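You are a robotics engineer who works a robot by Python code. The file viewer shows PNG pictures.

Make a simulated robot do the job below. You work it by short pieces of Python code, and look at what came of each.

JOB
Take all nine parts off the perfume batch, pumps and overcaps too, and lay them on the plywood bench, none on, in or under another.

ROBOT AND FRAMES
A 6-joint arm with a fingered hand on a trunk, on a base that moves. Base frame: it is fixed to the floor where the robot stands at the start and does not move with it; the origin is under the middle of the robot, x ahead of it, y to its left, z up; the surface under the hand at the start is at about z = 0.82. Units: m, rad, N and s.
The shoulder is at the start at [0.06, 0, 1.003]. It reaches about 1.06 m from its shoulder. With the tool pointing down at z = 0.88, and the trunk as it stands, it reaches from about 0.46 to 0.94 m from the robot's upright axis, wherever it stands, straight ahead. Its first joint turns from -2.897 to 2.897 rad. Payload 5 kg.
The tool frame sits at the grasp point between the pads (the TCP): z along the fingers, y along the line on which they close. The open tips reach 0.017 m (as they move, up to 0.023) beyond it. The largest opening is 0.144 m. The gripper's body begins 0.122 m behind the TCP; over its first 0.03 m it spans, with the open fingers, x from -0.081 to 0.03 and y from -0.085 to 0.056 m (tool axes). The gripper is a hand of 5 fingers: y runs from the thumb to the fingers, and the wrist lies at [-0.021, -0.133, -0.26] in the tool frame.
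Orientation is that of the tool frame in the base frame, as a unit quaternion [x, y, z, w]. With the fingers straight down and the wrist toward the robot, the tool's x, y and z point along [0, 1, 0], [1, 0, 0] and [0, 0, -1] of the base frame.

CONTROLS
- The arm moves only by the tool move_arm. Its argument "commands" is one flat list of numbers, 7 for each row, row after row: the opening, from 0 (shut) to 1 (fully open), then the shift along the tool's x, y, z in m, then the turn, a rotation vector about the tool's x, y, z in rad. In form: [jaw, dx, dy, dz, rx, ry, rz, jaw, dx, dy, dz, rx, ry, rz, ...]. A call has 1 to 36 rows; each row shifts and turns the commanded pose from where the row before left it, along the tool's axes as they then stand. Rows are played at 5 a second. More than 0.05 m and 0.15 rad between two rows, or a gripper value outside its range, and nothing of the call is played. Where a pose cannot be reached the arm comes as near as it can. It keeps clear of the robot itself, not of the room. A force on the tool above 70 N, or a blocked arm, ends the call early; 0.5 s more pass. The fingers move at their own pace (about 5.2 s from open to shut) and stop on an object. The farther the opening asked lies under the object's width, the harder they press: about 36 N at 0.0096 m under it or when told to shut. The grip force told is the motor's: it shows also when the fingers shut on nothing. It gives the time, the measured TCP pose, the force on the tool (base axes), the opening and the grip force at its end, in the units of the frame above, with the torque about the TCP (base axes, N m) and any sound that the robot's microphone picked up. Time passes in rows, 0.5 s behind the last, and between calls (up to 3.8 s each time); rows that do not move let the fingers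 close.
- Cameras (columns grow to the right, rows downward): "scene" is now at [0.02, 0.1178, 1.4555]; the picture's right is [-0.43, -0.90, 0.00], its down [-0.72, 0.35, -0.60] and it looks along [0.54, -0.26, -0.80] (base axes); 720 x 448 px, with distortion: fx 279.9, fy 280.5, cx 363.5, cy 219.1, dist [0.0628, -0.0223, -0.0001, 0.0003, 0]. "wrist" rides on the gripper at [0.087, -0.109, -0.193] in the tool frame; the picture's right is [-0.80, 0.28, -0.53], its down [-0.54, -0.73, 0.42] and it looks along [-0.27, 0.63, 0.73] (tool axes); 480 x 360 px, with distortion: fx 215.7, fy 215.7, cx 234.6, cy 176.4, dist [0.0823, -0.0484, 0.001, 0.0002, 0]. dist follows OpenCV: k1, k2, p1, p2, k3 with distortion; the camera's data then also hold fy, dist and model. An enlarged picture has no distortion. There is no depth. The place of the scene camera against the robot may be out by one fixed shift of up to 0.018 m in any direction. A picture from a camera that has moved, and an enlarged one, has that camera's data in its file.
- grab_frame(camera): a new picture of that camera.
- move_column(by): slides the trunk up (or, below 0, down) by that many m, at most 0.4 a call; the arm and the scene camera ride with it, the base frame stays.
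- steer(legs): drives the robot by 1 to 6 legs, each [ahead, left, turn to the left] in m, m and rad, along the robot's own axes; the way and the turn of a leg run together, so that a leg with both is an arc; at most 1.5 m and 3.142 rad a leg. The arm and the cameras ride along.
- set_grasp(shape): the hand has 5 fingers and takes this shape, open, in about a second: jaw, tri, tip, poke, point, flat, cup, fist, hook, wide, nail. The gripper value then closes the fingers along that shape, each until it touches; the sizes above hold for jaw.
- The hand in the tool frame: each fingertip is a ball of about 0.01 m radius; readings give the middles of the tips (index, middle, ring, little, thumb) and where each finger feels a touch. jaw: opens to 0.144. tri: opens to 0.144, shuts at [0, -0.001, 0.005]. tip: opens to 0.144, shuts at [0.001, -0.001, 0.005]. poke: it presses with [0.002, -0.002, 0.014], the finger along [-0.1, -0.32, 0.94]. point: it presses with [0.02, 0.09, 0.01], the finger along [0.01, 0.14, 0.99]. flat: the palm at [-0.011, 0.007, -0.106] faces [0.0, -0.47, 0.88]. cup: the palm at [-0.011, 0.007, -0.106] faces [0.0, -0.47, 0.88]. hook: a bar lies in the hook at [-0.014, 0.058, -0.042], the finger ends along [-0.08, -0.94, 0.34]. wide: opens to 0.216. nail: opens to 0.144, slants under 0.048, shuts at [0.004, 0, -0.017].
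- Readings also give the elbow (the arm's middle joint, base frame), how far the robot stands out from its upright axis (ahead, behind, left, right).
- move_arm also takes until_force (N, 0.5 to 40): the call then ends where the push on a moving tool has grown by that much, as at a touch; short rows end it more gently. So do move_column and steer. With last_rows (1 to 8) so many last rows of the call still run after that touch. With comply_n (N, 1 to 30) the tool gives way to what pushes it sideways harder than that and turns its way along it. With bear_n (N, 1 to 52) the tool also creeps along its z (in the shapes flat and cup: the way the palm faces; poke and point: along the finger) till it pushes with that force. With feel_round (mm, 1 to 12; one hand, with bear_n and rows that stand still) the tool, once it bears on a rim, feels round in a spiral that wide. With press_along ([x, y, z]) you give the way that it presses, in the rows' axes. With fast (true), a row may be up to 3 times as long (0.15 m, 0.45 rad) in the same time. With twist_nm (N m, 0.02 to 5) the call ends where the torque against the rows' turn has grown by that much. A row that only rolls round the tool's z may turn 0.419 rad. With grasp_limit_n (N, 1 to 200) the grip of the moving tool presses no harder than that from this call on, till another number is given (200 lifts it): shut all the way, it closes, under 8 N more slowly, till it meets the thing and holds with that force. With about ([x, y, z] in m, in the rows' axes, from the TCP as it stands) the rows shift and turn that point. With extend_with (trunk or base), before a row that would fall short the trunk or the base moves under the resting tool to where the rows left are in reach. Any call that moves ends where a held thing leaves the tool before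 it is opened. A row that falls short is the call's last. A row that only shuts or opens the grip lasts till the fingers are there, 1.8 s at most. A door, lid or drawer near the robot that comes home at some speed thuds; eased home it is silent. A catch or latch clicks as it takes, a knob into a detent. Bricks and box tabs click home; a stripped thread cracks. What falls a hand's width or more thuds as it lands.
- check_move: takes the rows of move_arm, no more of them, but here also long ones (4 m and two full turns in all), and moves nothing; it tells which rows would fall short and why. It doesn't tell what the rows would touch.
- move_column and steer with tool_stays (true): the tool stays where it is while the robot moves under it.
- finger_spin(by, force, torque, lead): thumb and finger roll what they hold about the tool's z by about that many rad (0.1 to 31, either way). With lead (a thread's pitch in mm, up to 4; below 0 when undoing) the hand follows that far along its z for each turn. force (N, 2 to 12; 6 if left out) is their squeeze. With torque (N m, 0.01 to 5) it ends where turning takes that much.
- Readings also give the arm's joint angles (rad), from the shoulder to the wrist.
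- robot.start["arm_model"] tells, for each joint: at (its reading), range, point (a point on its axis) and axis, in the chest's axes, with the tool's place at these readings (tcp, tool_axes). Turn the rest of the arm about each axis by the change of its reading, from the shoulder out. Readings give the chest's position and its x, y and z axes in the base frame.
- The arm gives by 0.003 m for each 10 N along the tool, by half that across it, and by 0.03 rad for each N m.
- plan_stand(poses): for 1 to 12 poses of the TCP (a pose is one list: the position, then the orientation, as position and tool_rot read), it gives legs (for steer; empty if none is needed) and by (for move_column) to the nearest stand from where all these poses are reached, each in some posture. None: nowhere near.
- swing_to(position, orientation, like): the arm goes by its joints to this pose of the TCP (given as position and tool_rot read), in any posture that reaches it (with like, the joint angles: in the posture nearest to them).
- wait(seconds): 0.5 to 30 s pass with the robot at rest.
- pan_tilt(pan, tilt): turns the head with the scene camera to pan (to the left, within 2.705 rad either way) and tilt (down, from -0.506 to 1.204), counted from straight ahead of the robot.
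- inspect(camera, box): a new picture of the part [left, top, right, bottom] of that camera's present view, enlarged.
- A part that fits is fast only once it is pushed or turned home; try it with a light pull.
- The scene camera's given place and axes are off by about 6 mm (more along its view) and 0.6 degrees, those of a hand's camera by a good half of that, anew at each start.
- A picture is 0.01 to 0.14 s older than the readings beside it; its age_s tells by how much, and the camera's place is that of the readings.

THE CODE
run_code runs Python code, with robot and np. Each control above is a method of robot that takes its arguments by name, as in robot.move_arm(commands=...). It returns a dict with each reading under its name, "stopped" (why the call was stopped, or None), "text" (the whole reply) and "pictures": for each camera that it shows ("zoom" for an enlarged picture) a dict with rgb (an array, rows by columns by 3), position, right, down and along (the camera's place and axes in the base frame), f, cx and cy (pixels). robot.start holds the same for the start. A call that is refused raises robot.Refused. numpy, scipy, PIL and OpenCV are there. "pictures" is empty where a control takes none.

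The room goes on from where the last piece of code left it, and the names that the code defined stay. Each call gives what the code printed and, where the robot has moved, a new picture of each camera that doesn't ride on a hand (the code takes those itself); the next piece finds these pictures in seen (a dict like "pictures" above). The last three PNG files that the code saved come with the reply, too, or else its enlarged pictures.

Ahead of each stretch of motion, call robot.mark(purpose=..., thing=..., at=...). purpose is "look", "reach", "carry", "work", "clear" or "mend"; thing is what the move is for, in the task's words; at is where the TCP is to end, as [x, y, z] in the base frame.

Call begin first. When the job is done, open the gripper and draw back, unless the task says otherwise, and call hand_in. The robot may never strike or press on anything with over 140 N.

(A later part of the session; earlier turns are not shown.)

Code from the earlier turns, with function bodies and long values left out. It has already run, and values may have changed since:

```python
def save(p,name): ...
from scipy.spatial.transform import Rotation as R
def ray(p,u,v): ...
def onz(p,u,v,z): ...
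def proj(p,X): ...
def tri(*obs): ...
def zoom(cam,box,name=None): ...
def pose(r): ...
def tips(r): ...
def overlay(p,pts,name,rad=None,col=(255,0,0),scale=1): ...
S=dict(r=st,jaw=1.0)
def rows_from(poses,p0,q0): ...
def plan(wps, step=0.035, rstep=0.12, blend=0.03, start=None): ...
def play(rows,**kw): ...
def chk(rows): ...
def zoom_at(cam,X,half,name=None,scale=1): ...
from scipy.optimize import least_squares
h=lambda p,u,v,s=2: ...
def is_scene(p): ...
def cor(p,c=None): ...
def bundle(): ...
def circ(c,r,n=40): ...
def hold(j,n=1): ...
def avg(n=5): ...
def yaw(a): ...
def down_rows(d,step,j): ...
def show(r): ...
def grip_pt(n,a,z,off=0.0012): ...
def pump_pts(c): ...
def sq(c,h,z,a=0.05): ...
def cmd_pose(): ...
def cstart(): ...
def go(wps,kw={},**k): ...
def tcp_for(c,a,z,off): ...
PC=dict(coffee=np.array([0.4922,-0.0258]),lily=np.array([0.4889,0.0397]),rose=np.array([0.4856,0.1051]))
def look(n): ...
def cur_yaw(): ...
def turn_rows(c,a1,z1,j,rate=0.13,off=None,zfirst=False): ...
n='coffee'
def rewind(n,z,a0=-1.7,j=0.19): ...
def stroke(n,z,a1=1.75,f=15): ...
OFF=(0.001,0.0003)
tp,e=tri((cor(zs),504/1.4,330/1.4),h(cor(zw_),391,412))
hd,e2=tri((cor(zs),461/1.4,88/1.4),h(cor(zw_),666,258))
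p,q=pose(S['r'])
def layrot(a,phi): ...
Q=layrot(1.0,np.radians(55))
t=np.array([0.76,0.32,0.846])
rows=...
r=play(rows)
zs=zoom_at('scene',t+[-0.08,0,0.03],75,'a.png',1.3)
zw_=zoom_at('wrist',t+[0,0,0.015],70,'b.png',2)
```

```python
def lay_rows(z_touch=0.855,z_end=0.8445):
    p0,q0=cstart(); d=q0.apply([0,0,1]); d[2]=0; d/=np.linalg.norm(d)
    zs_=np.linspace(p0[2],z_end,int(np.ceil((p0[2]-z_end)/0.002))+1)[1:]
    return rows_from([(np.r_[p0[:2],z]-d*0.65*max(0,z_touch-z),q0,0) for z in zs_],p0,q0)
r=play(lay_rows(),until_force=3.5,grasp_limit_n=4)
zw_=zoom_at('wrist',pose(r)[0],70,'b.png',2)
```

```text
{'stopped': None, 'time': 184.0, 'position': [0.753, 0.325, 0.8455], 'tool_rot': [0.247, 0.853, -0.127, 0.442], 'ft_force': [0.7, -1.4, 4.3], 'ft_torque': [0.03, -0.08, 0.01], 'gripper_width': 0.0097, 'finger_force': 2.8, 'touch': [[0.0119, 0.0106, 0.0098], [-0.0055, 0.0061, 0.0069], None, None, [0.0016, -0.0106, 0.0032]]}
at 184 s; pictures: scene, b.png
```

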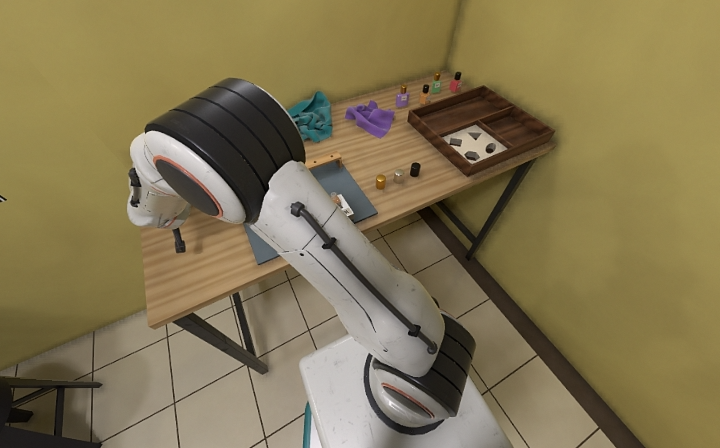

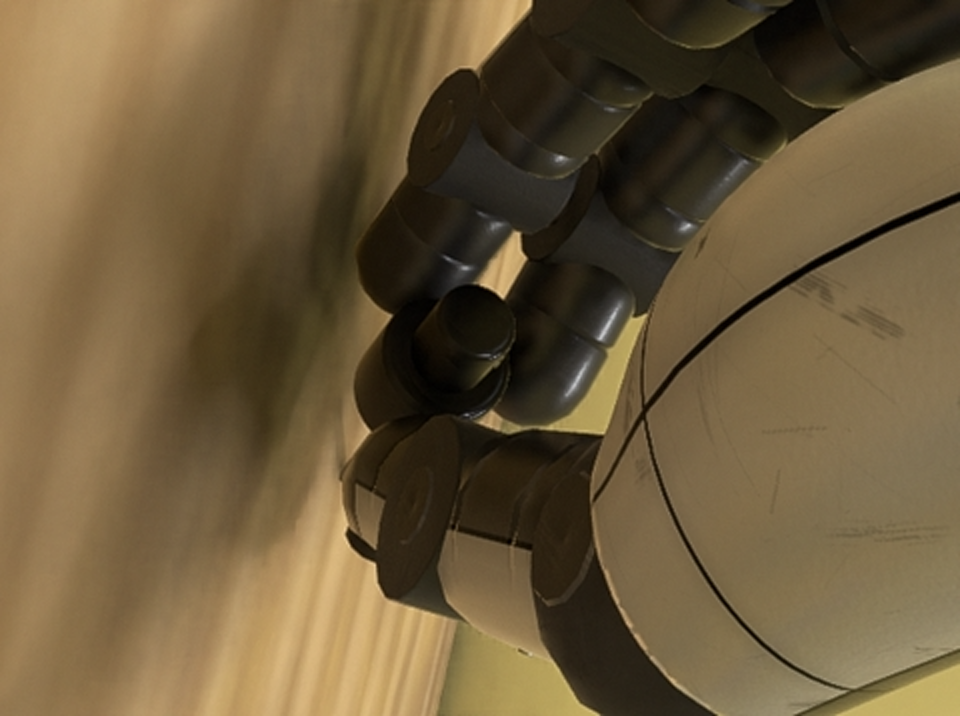

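```python
p,q=pose(S['r']); up=q.inv().apply([0,0,1])
robot.mark(purpose='clear',thing='coffee pump',at=(p+[0,0,0.06]).tolist())
r=play([[j,*(up*0.0002),0,0,0] for j in (0.09,0.115,0.14,0.165,0.19,0.215,0.24)])
zw_=zoom_at('wrist',pose(r)[0],70,'a.png',2)
r=show(robot.wait(seconds=0.5))
zw_=zoom_at('wrist',pose(r)[0],70,'b.png',2)
```

```text
{'stopped': None, 'time': 186.6, 'position': [0.7528, 0.3246, 0.8453], 'tool_rot': [0.246, 0.854, -0.128, 0.441], 'ft_force': [-0.1, -0.3, 0.6], 'ft_torque': [0.0, 0.01, 0.02], 'gripper_width': 0.0339, 'finger_force': 0.1}
{'stopped': None, 'time': 187.1, 'position': [0.7527, 0.3246, 0.8452], 'tool_rot': [0.246, 0.854, -0.128, 0.441], 'ft_force': [0.8, -0.2, 0.0], 'mean force': [-0.17, 0.18, 0.09], 'ft_torque': [0.02, -0.01, -0.01], 'gripper_width': 0.0345, 'finger_force': 0.1}
at 187 s; pictures: scene, a.png, b.png
```

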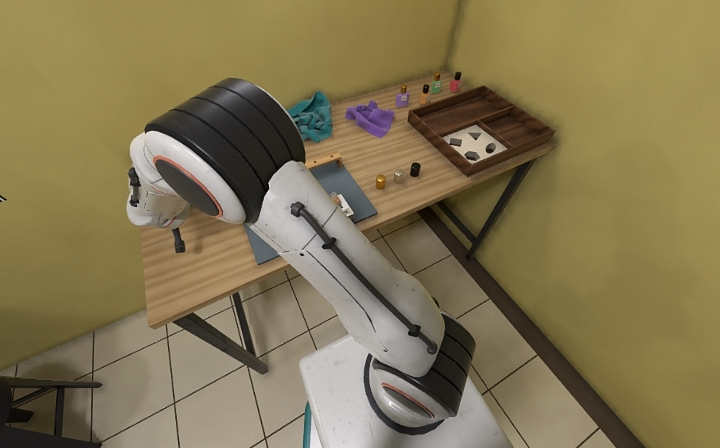

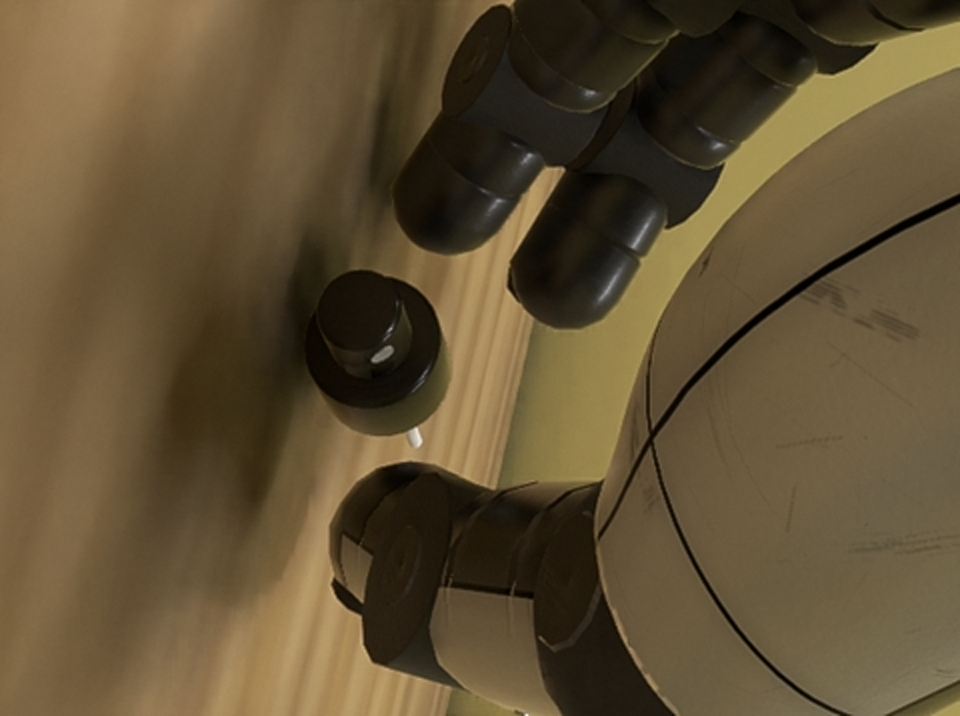

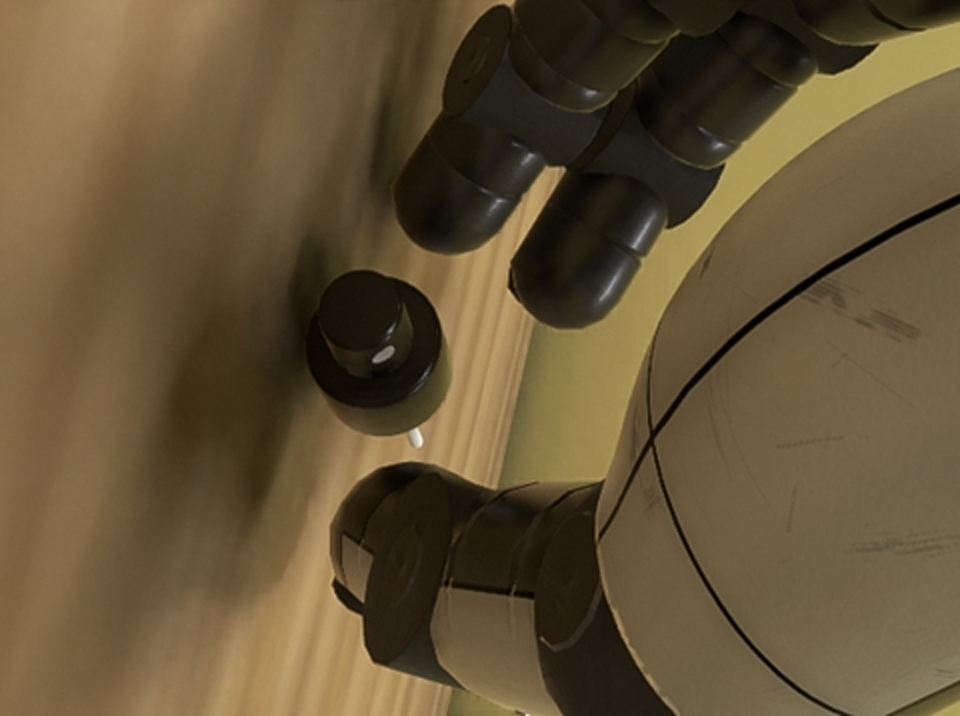

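```python
AM=robot.start['arm_model']
def fk(j):
    Rm=np.eye(3); t=np.zeros(3)
    for i in range(7):
        ax=np.array(AM['axis'][i]); 
        if not ax.any(): continue
        Ri=R.from_rotvec(ax/np.linalg.norm(ax)*(j[i]-AM['at'][i])).as_matrix(); pt=np.array(AM['point'][i])
        t=t+Rm@(pt-Ri@pt); Rm=Rm@Ri
    return Rm@np.array(AM['tcp'])+t+np.array(S['r']['chest position']),R.from_matrix(Rm@np.array(AM['tool_axes']).T)
def ik(p,q,j0):
    def f(j):
        a,b=fk(j); return np.r_[a-p,0.2*(b*q.inv()).as_rotvec(),1e-4*(j-j0)]
    return least_squares(f,j0).x
def jpath(rows):
    p,q=pose(S['r']); j=np.array(S['r']['joint angles']); out=[j]
    for w in rows:
        p=p+q.apply(w[1:4]); q=q*R.from_rotvec(w[4:7]); j=ik(p,q,j); out.append(j)
    return np.array(out)
n='lily'; A0=-2.35
OFF=(0.001,0.0008)
p,q=pose(S['r']); g=tcp_for(PC[n],A0,0.9058,OFF)
rows=plan([(p+[0,0,0.06],None,0.24),([0.70,0.27,0.97],layrot(0.0,0.45),0.24),([0.59,0.15,0.985],yaw(-1.25),0.24),(g+[0,0,0.065],yaw(A0),0.24),(g+[0,0,0.035],yaw(A0),0.24)],step=0.03,rstep=0.135,start=cstart())
print(len(rows)); chk(rows); print(jpath(rows).round(2))
```

```text
31
every row is in reach
fingertips at the last pose, as now bent (base frame): [[0.478, 0.014, 0.935], [0.459, 0.032, 0.935], [0.469, 0.074, 1.019], [0.459, 0.087, 1.028], [0.508, 0.063, 0.937]]
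[[-0.61  0.6   0.    1.75 -2.27  0.52  1.09]
 [-0.61  0.58 -0.    1.74 -2.22  0.51  1.04]
 [-0.61  0.53 -0.    1.74 -2.1   0.48  0.93]
 [-0.62  0.5   0.    1.72 -1.93  0.5   0.8 ]
 [-0.64  0.5   0.    1.68 -1.73  0.57  0.68]
 [-0.65  0.5   0.    1.63 -1.59  0.66  0.6 ]
 [-0.65  0.5   0.    1.59 -1.47  0.76  0.54]
 [-0.66  0.5   0.    1.53 -1.38  0.86  0.5 ]
 [-0.65  0.51  0.    1.48 -1.3   0.96  0.47]
 [-0.65  0.52  0.    1.42 -1.24  1.06  0.45]
 [-0.64  0.54  0.    1.35 -1.19  1.17  0.43]
 [-0.62  0.54  0.    1.3  -1.15  1.27  0.43]
 [-0.62  0.52  0.    1.33 -1.18  1.33  0.53]
 [-0.62  0.5   0.    1.36 -1.21  1.38  0.64]
 [-0.61  0.48  0.    1.39 -1.22  1.44  0.74]
 [-0.6   0.45  0.    1.42 -1.23  1.49  0.84]
 [-0.6   0.43  0.    1.45 -1.23  1.54  0.93]
 [-0.58  0.4   0.    1.47 -1.23  1.59  1.02]
 [-0.57  0.37  0.    1.5  -1.22  1.63  1.11]
 [-0.56  0.35  0.    1.53 -1.21  1.67  1.2 ]
 [-0.54  0.32  0.    1.56 -1.19  1.71  1.29]
 [-0.52  0.29  0.    1.59 -1.17  1.73  1.38]
 [-0.51  0.29  0.    1.59 -1.18  1.82  1.43]
 [-0.49  0.29  0.    1.59 -1.19  1.9   1.49]
 [-0.47  0.29  0.    1.6  -1.19  1.97  1.54]
 [-0.44  0.29  0.    1.6  -1.19  2.04  1.59]
 [-0.41  0.29  0.    1.61 -1.18  2.1   1.65]
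 [-0.38  0.29  0.    1.62 -1.17  2.16  1.7 ]
 [-0.34  0.28  0.    1.63 -1.15  2.2   1.76]
 [-0.3   0.27  0.    1.65 -1.12  2.24  1.82]
 [-0.29  0.28  0.    1.68 -1.07  2.19  1.9 ]
 [-0.29  0.29  0.    1.7  -1.04  2.15  1.93]]
at 187 s; pictures: scene
```

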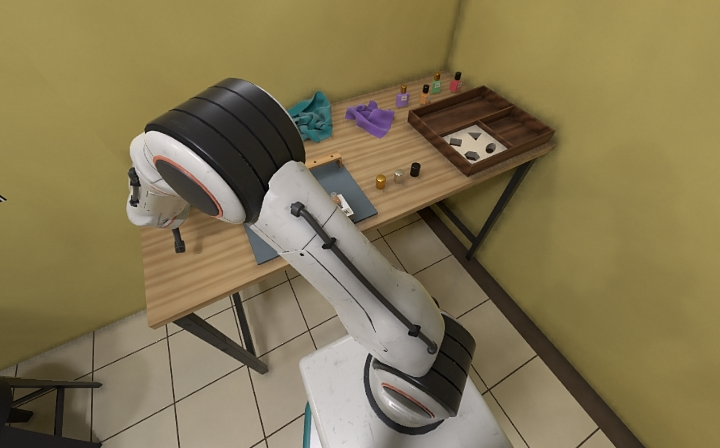

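```python
g[2]=0.9062
robot.mark(purpose='reach',thing='lily pump',at=g.tolist())
r=play(rows)
z=zoom_at('wrist',np.r_[PC[n],0.905],50); overlay(cor(z),np.vstack([pump_pts(PC[n]),tips(r)]),'c.png',scale=2)
if not r['stopped']:
    r=go([(g,yaw(A0),0.2)],step=0.012)
    z=zoom_at('wrist',np.r_[PC[n],0.9],50); overlay(cor(z),np.vstack([pump_pts(PC[n]),tips(r)]),'a.png',scale=2)
    z=zoom_at('scene',np.r_[PC[n],0.895],25); overlay(cor(z),pump_pts(PC[n]),'b.png',scale=1.3)
    print(g); rows=turn_rows(PC[n],2.0,0.908,0); print(len(rows)); chk(rows); print(jpath(rows)[-1])
```

```text
{'stopped': None, 'time': 193.7, 'position': [0.4876, 0.0406, 0.9412], 'tool_rot': [0.923, -0.384, 0.0, 0.0], 'ft_force': [-0.1, 0.9, -0.5], 'ft_torque': [0.03, 0.03, 0.02], 'gripper_width': 0.0343, 'finger_force': 0.0}
{'stopped': None, 'time': 195.4, 'position': [0.4885, 0.0403, 0.9061], 'tool_rot': [0.925, -0.38, 0.0, 0.0], 'ft_force': [0.0, -0.1, -0.8], 'ft_torque': [0.01, -0.01, 0.0], 'gripper_width': 0.0318, 'finger_force': 0.0}
[0.4888 0.041  0.9062]
35
every row is in reach
fingertips at the last pose, as now bent (base frame): [[0.467, 0.057, 0.901], [0.49, 0.067, 0.902], [0.525, 0.045, 0.986], [0.541, 0.051, 0.995], [0.5, 0.016, 0.903]]
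[ 0.148   0.269   0.      1.8091 -0.0178  1.7715 -2.8631]
at 195 s; pictures: scene, c.png, a.png, b.png
```

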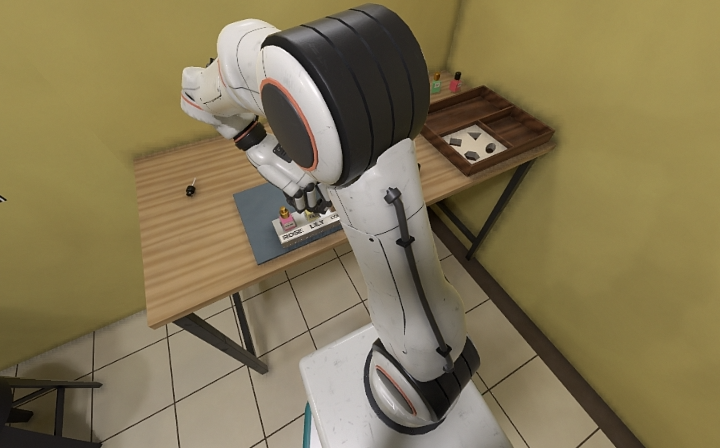

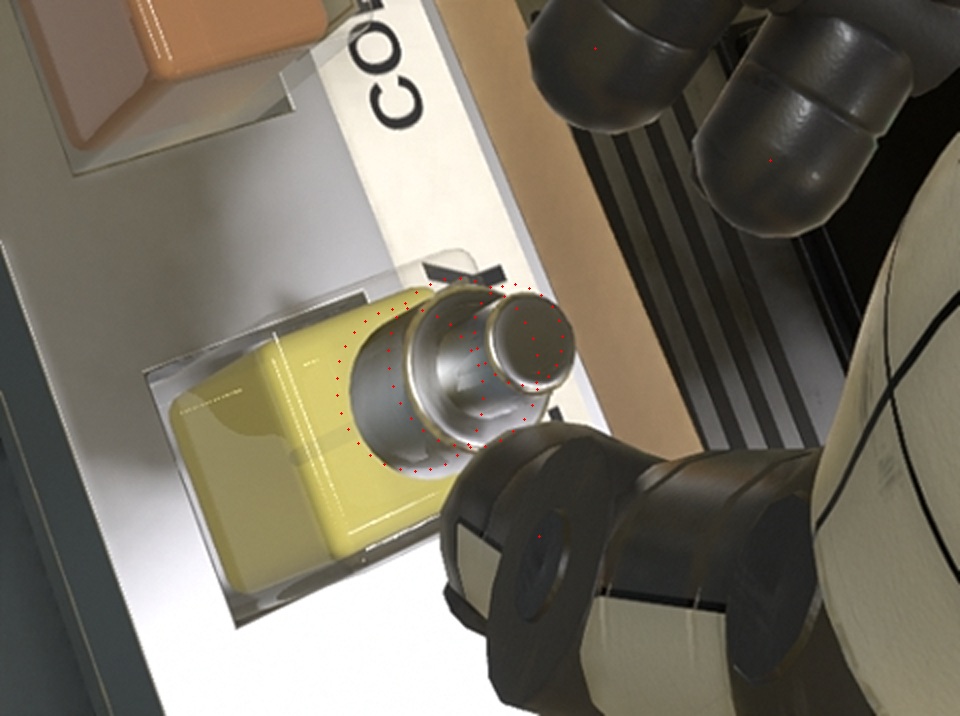

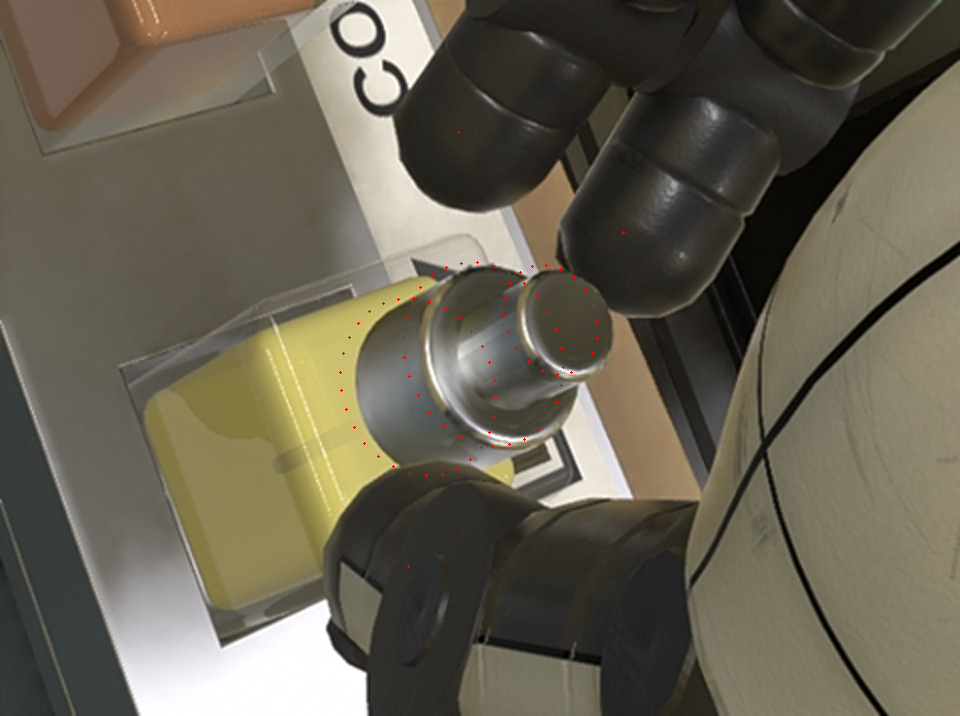

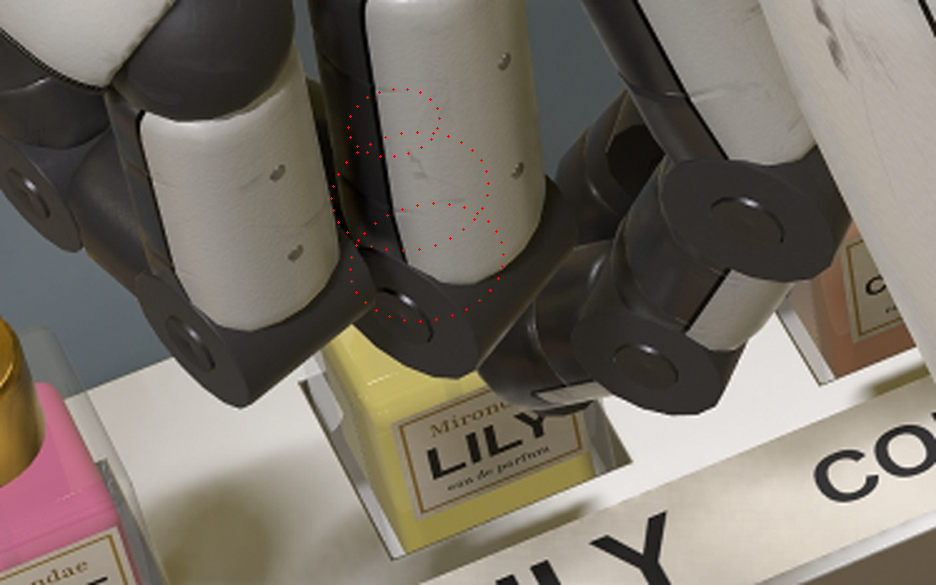

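```python
A1=2.03
r=stroke(n,0.908,A1,f=26)
look(n)
```

```text
{'stopped': None, 'time': 197.3, 'position': [0.4885, 0.0404, 0.9059], 'tool_rot': [0.925, -0.38, 0.0, 0.0], 'ft_force': [0.5, -0.4, -0.2], 'mean force': [-0.2, -0.08, 0.31], 'ft_torque': [0.01, 0.03, -0.04], 'gripper_width': 0.0133, 'finger_force': 19.0, 'touch': [[0.0081, 0.0065, 0.004], [-0.0072, 0.0034, 0.0035], None, None, [0.0003, -0.0111, 0.0032]]}
{'stopped': None, 'time': 205.0, 'position': [0.4902, 0.0404, 0.9104], 'tool_rot': [-0.231, 0.973, -0.001, 0.002], 'ft_force': [0.2, 0.4, -0.3], 'ft_torque': [-0.01, -0.01, 0.02], 'gripper_width': 0.0038, 'finger_force': 26.0, 'touch': [[0.005, 0.0111, 0.0052], [-0.0049, -0.0022, 0.0011], None, None, [0.0033, -0.01, 0.0036]]}
at 205 s; pictures: scene, a.png, b.png
```

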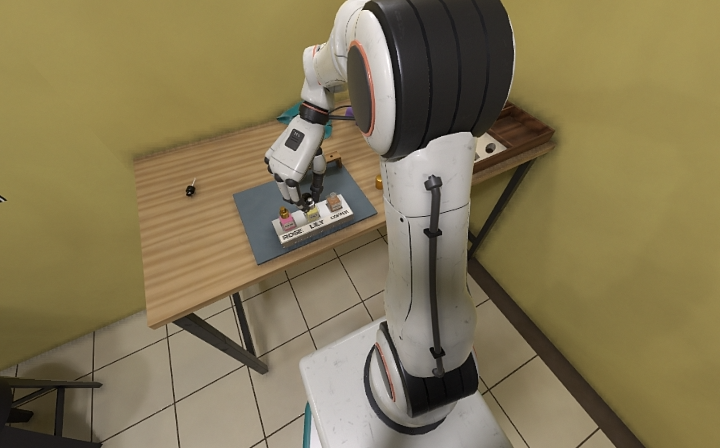

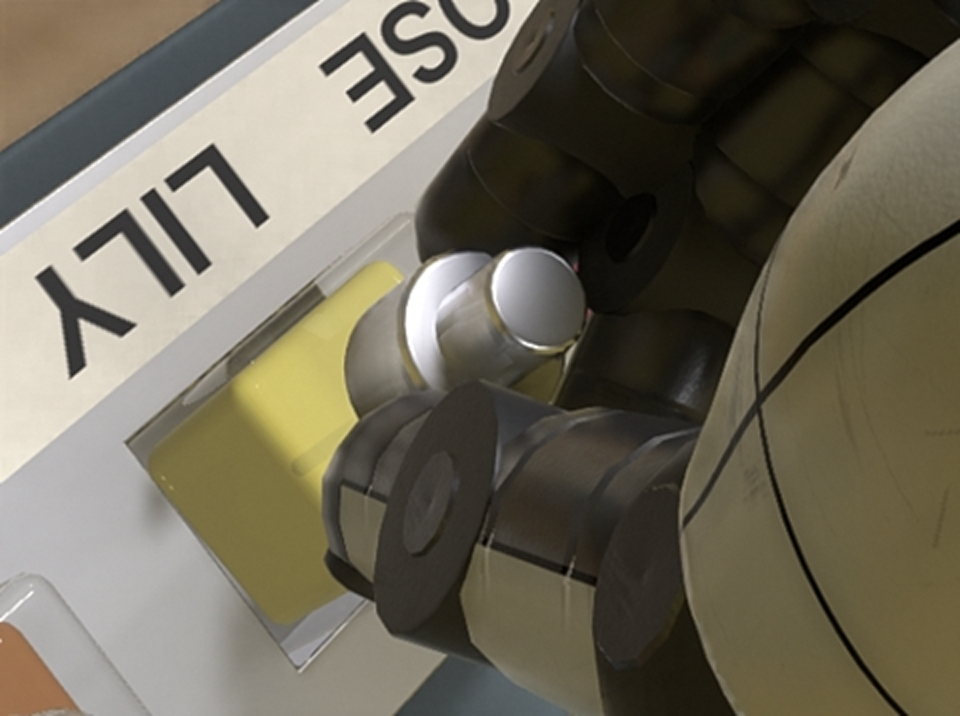

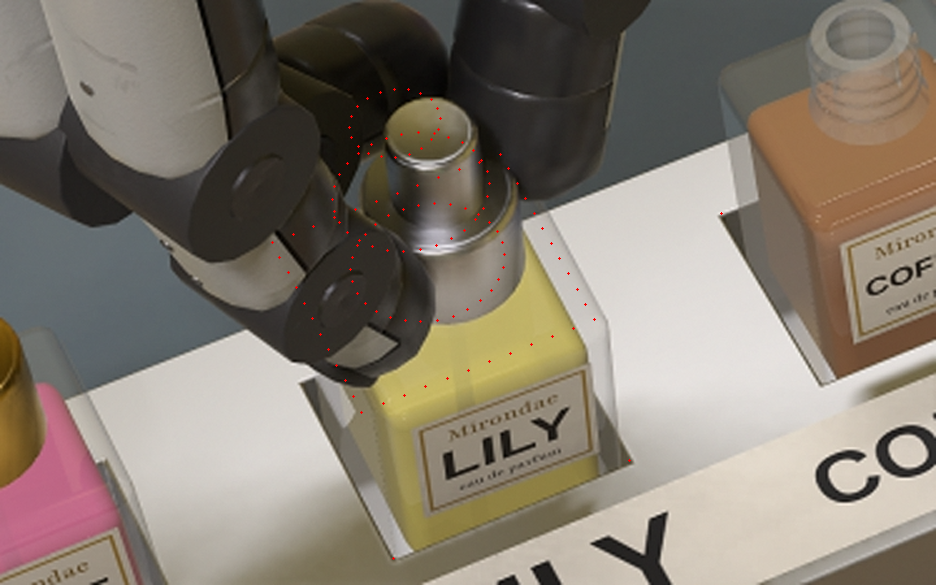

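```python
OFF=(0.0003,0.0006)
r=rewind(n,0.9072,A0,0.2)
z=zoom_at('wrist',np.r_[PC[n],0.9],50); overlay(cor(z),np.vstack([pump_pts(PC[n]),tips(r)]),'c.png',scale=2)
r=stroke(n,0.909,A1,f=13)
look(n)
```

```text
{'stopped': None, 'time': 206.9, 'position': [0.4903, 0.0405, 0.9108], 'tool_rot': [-0.23, 0.973, -0.001, 0.002], 'ft_force': [-0.5, -0.2, 0.0], 'mean force': [0.81, -0.12, 0.03], 'ft_torque': [0.0, -0.04, -0.01], 'gripper_width': 0.0296, 'finger_force': 0.0}
{'stopped': None, 'time': 214.4, 'position': [0.4925, 0.039, 0.9075], 'tool_rot': [0.925, -0.38, 0.003, -0.001], 'ft_force': [0.6, 0.2, 0.0], 'ft_torque': [0.01, -0.02, 0.03], 'gripper_width': 0.0294, 'finger_force': 0.1}
{'stopped': None, 'time': 215.9, 'position': [0.4924, 0.0391, 0.9074], 'tool_rot': [0.925, -0.38, 0.003, -0.001], 'ft_force': [0.0, -0.1, 0.8], 'mean force': [0.29, 0.12, 0.05], 'ft_torque': [0.01, 0.0, 0.0], 'gripper_width': 0.0116, 'finger_force': 9.6, 'touch': [[0.007, 0.0104, 0.0052], [-0.0078, 0.0086, 0.0046], None, None, [-0.0004, -0.0082, 0.0044]]}
{'stopped': None, 'time': 223.3, 'position': [0.4884, 0.0383, 0.9113], 'tool_rot': [-0.226, 0.974, -0.002, 0.0], 'ft_force': [-0.1, -0.1, -0.5], 'ft_torque': [0.0, -0.05, -0.02], 'gripper_width': 0.0109, 'finger_force': 12.8, 'touch': [[0.0075, 0.0103, 0.0059], [-0.0073, 0.0087, 0.0042], None, None, [-0.0009, -0.0078, 0.004]]}
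at 223 s; pictures: scene, c.png, a.png, b.png
```

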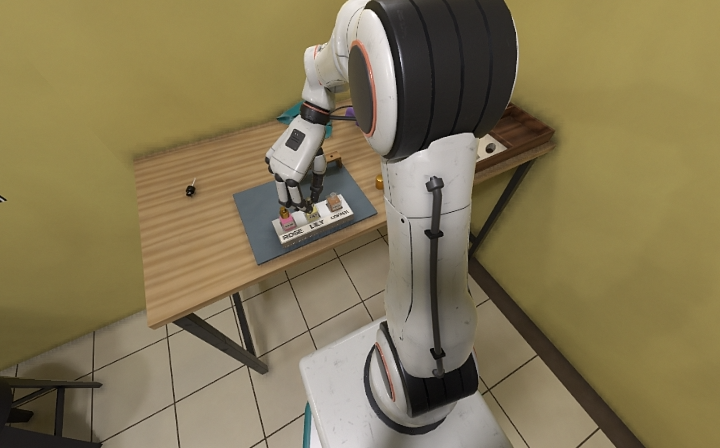

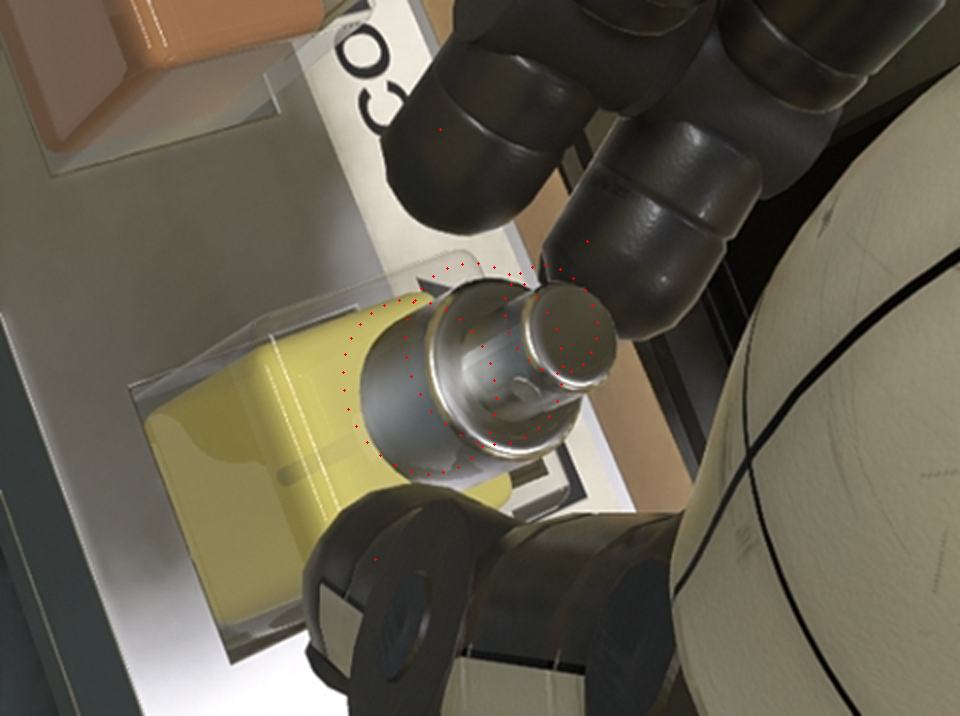

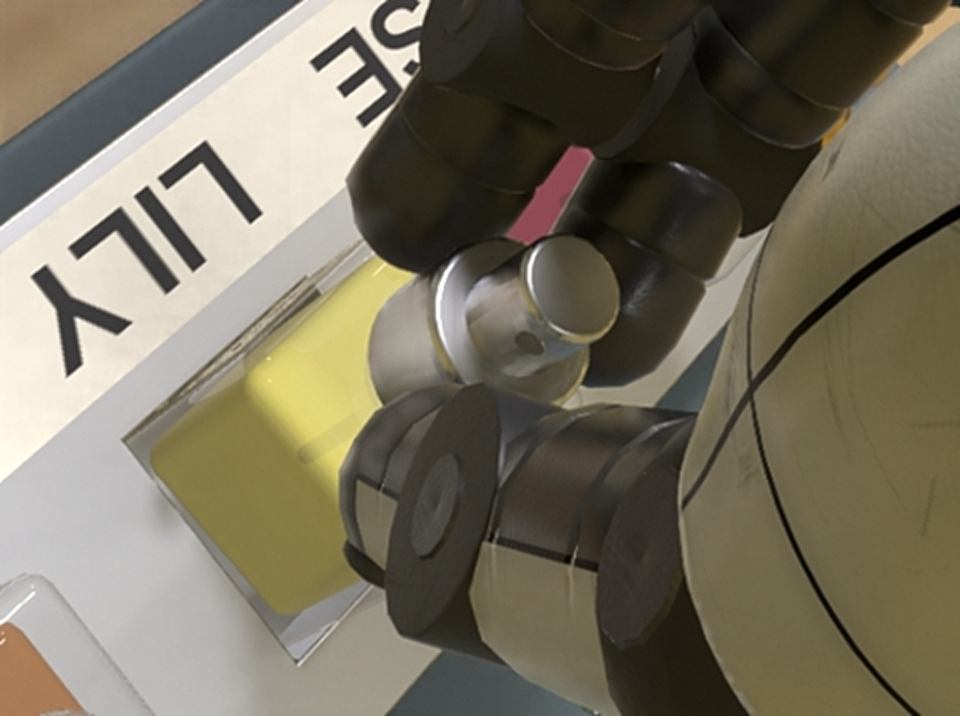

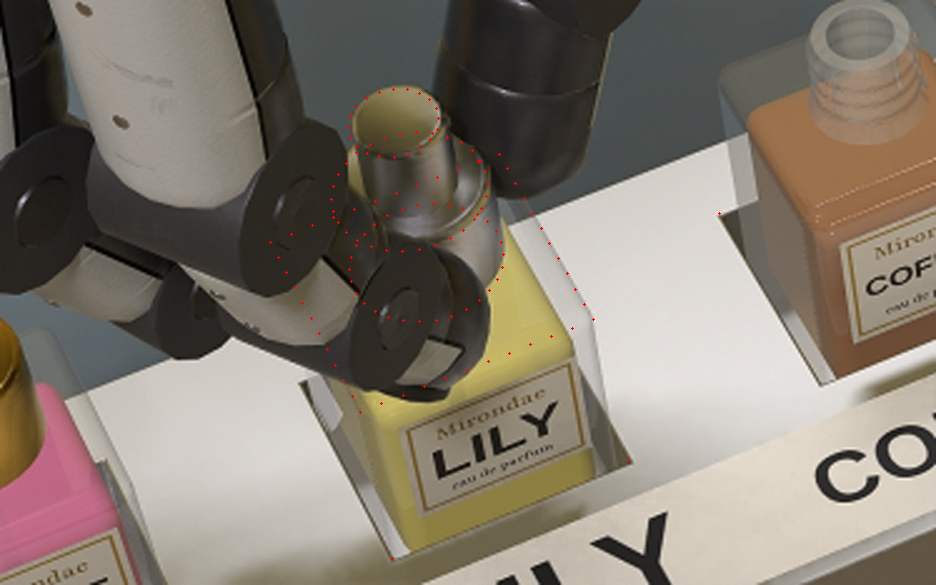

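```python
rows=turn_rows(PC[n],-2.7,0.9088,0.2,rate=0.138); print(len(rows)); chk(rows); print(jpath(rows)[-1])
c=robot.check_move(commands=[float(x) for row in rows[:36] for x in row])
if 'every row is in reach' in c['text']:
    robot.mark(purpose='work',thing='lily pump',at=tcp_for(PC[n],-2.7,0.9088,OFF).tolist())
    play(hold(0.2,1)); r=play(turn_rows(PC[n],-2.7,0.9088,0.2,rate=0.138))
    robot.mark(purpose='work',thing='lily pump',at=tcp_for(PC[n],2.1,0.914,OFF).tolist())
    r=play(hold(0,1),grasp_limit_n=13); t_=r.get('touch'); assert t_ and t_[0] and t_[1] and t_[4]
    r=play(turn_rows(PC[n],2.1,0.914,0,rate=0.138),twist_nm=0.4); print(r['joint angles'])
    look(n)
```

```text
36
every row is in reach
fingertips at the last pose, as now bent (base frame): [[0.481, 0.022, 0.904], [0.471, 0.045, 0.905], [0.48, 0.075, 1.003], [0.474, 0.091, 1.01], [0.504, 0.047, 0.906]]
[-0.2118  0.3769 -0.      1.6531 -0.9005  2.1687  2.1771]
{'stopped': None, 'time': 224.8, 'position': [0.488, 0.0381, 0.9116], 'tool_rot': [-0.226, 0.974, -0.002, -0.001], 'ft_force': [0.7, -0.4, -0.7], 'mean force': [0.2, 0.09, -0.31], 'ft_torque': [0.01, 0.0, -0.04], 'gripper_width': 0.029, 'finger_force': 0.1}
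{'stopped': None, 'time': 232.6, 'position': [0.4904, 0.04, 0.9109], 'tool_rot': [0.844, -0.536, 0.003, 0.0], 'ft_force': [0.2, 0.5, 1.2], 'ft_torque': [-0.01, -0.01, -0.02], 'gripper_width': 0.029, 'finger_force': 0.0}
{'stopped': None, 'time': 234.3, 'position': [0.4897, 0.0398, 0.9086], 'tool_rot': [0.845, -0.535, 0.003, 0.0], 'ft_force': [0.0, -0.3, 1.4], 'mean force': [0.24, 0.13, 0.39], 'ft_torque': [0.03, 0.01, 0.01], 'gripper_width': 0.011, 'finger_force': 8.9, 'touch': [[0.0074, 0.0064, 0.0047], [-0.0087, 0.007, 0.0042], None, None, [-0.0001, -0.0112, 0.0042]]}
{'stopped': None, 'time': 242.2, 'position': [0.4899, 0.0393, 0.9126], 'tool_rot': [-0.262, 0.965, 0.0, -0.001], 'ft_force': [0.1, 1.0, 0.0], 'ft_torque': [-0.02, -0.07, 0.03], 'gripper_width': 0.0102, 'finger_force': 13.1, 'touch': [[0.0068, 0.0076, 0.0042], [-0.0077, 0.0065, 0.0045], None, None, [-0.0016, -0.0109, 0.0042]]}
[0.127, 0.284, 0.0, 1.772, -0.087, 1.843, -2.948]
at 242 s; pictures: scene, a.png, b.png
```

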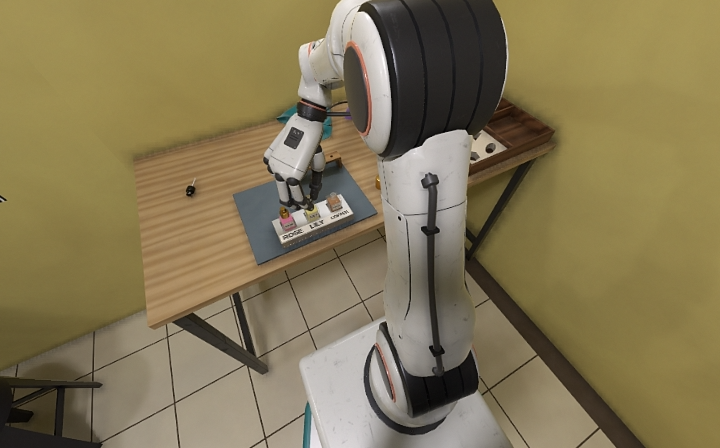

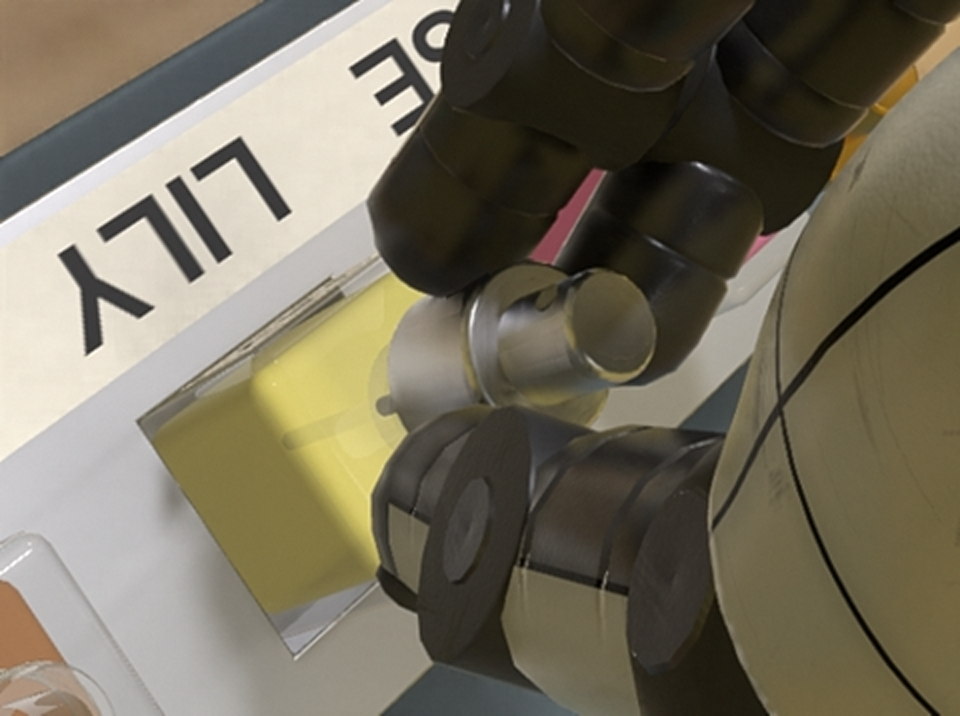

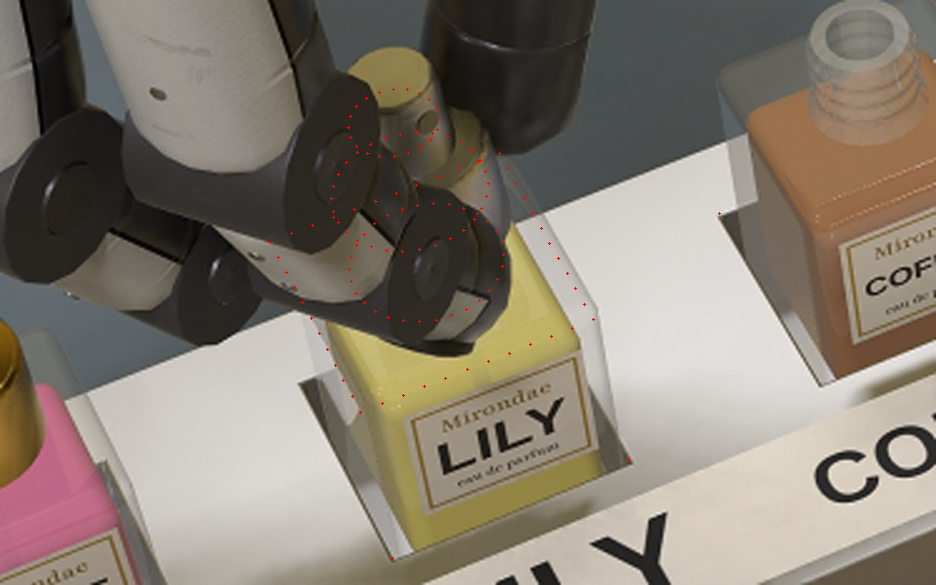

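```python
c=np.r_[PC[n],0.9]
zw_=cor(zoom_at('wrist',c,50)); zs=cor(zoom_at('scene',c-[0,0,0.005],25))
hd,e=tri((zs,391/1.3,78/1.3),h(zw_,612,324)); print(hd,e)
p,q=pose(S['r']); print(q.inv().apply(hd-p))
T=np.array([S['r']['touch'][i] for i in (0,1,4)])
cc=least_squares(lambda c:np.linalg.norm(T[:,:2]-c,axis=1)-0.01,[0,0]).x; gc=p+q.apply([*cc,0.0043]); print(cc,gc)
o,d=ray(*h(zw_,285,443)); ss=np.linspace(0.25,0.35,1001); L=np.linalg.norm(o+ss[:,None]*d-gc,axis=1); tp=o+ss[np.argmin(abs(L-0.0525))]*d
print(tp,q.inv().apply(tp-p),(gc-tp)/0.0525,(hd-tp)/np.linalg.norm(hd-tp))
line=np.linspace(tp,gc+(gc-tp)*0.33,25)
overlay(zw_,line,'a.png',scale=2); overlay(zs,line,'b.png',scale=1.3)
```

```text
[0.4911 0.0392 0.9248] [np.float64(0.001607613198226897), np.float64(0.001607613198226826)]
[-0.001  -0.0007 -0.0122]
[-0.     -0.0004] [0.4901 0.039  0.9083]
[0.4874 0.0373 0.8559] [ 0.0031 -0.0005  0.0567] [0.0519 0.0316 0.9989] [0.0543 0.0282 0.9981]
at 242 s; pictures: a.png, b.png
```

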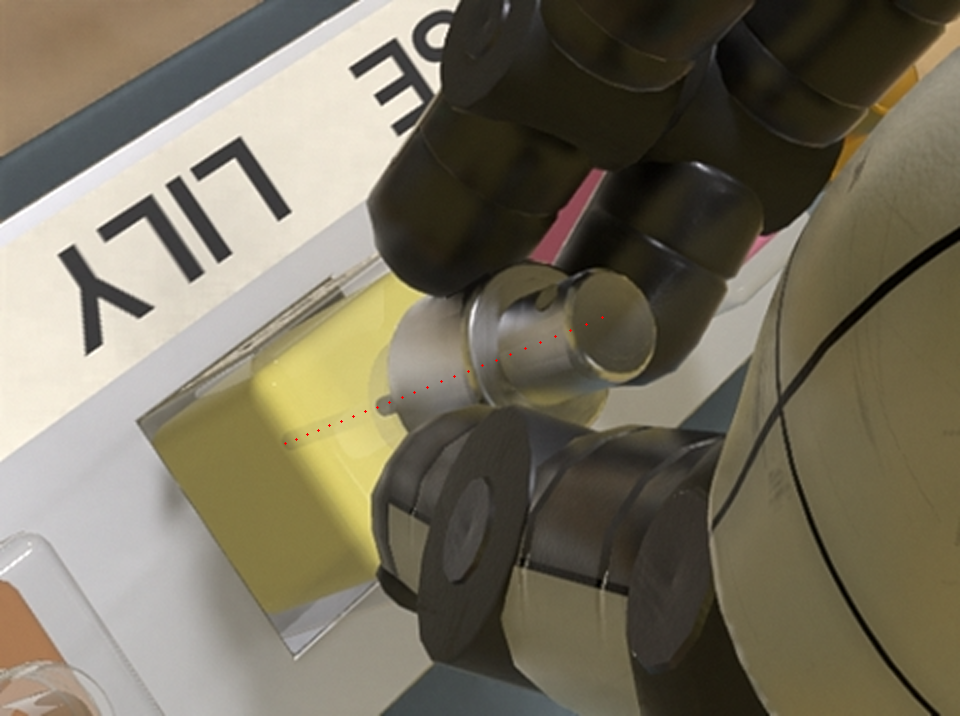

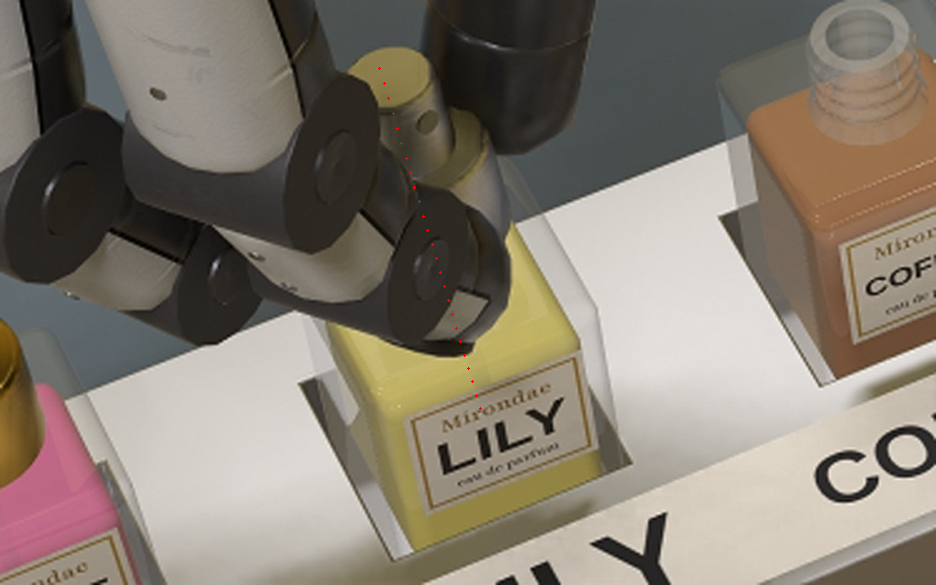

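```python
robot.mark(purpose='carry',thing='lily pump',at=[0.67,0.32,0.846])
p0,q0=cstart(); ax=np.array([0.04,0.035,1.0])
r=go([(p0+ax*0.008,None,0)],step=0.004,kw=dict(until_force=4))
look(n)
```

```text
{'stopped': None, 'time': 243.5, 'position': [0.4899, 0.039, 0.9219], 'tool_rot': [-0.262, 0.965, 0.001, -0.002], 'ft_force': [-0.1, 0.2, 0.0], 'ft_torque': [-0.01, -0.05, 0.03], 'gripper_width': 0.0097, 'finger_force': 12.9, 'touch': [[0.007, 0.0062, 0.004], [-0.0078, 0.0063, 0.0056], None, None, [-0.0012, -0.0108, 0.0044]]}
at 244 s; pictures: scene, a.png, b.png
```

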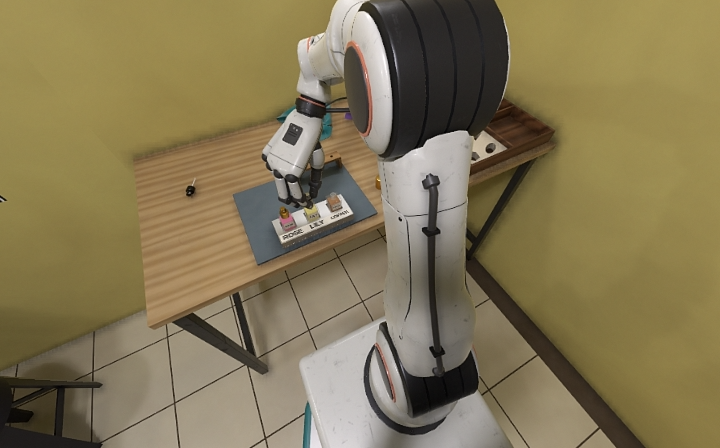

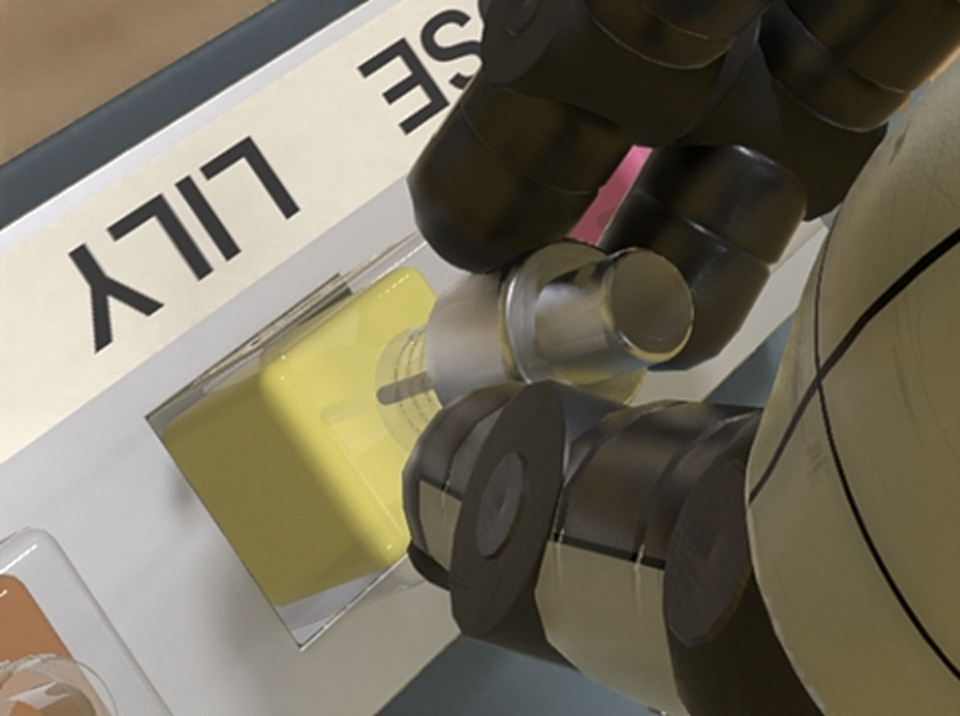

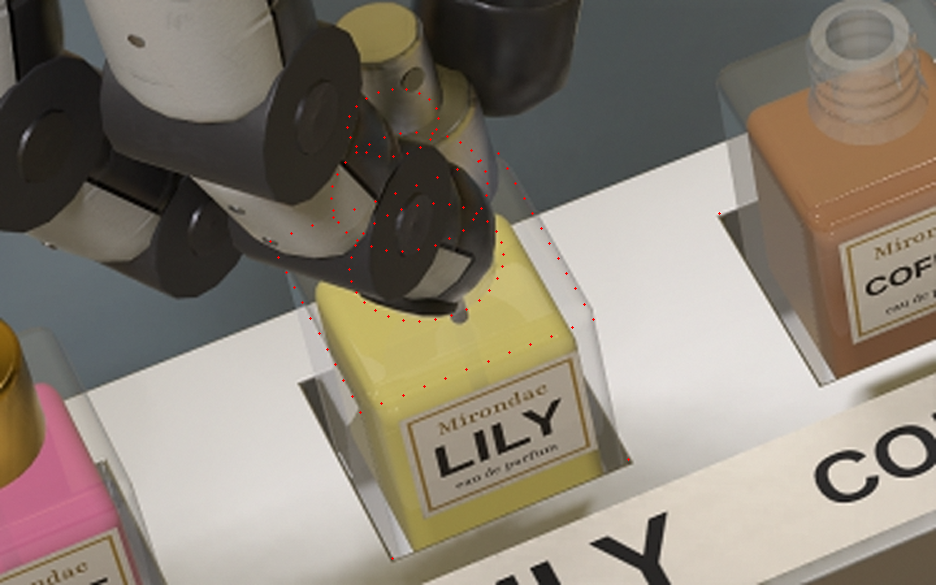

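```python
p0,q0=cstart(); ax=np.array([0.05,0.06,1.0])
r=go([(p0+ax*0.06,None,0)],step=0.012,kw=dict(until_force=4))
zs=cor(zoom_at('scene',np.r_[PC[n],0.945],42,'a.png',1.4))
zw_=cor(zoom_at('wrist',np.r_[PC[n],0.95],55,'b.png',2))
zl=cor(zoom('scene',[150,160,246,220],'c.png'))
```

```text
{'stopped': None, 'time': 246.5, 'position': [0.4908, 0.0436, 0.9818], 'tool_rot': [-0.262, 0.965, 0.001, -0.002], 'ft_force': [-0.3, 0.0, -0.2], 'ft_torque': [0.02, 0.01, -0.03], 'gripper_width': 0.0098, 'finger_force': 12.5, 'touch': [[0.007, 0.0074, 0.0048], [-0.0079, 0.0069, 0.0048], None, None, [-0.0008, -0.0111, 0.0037]]}
at 246 s; pictures: scene, a.png, b.png, c.png
```

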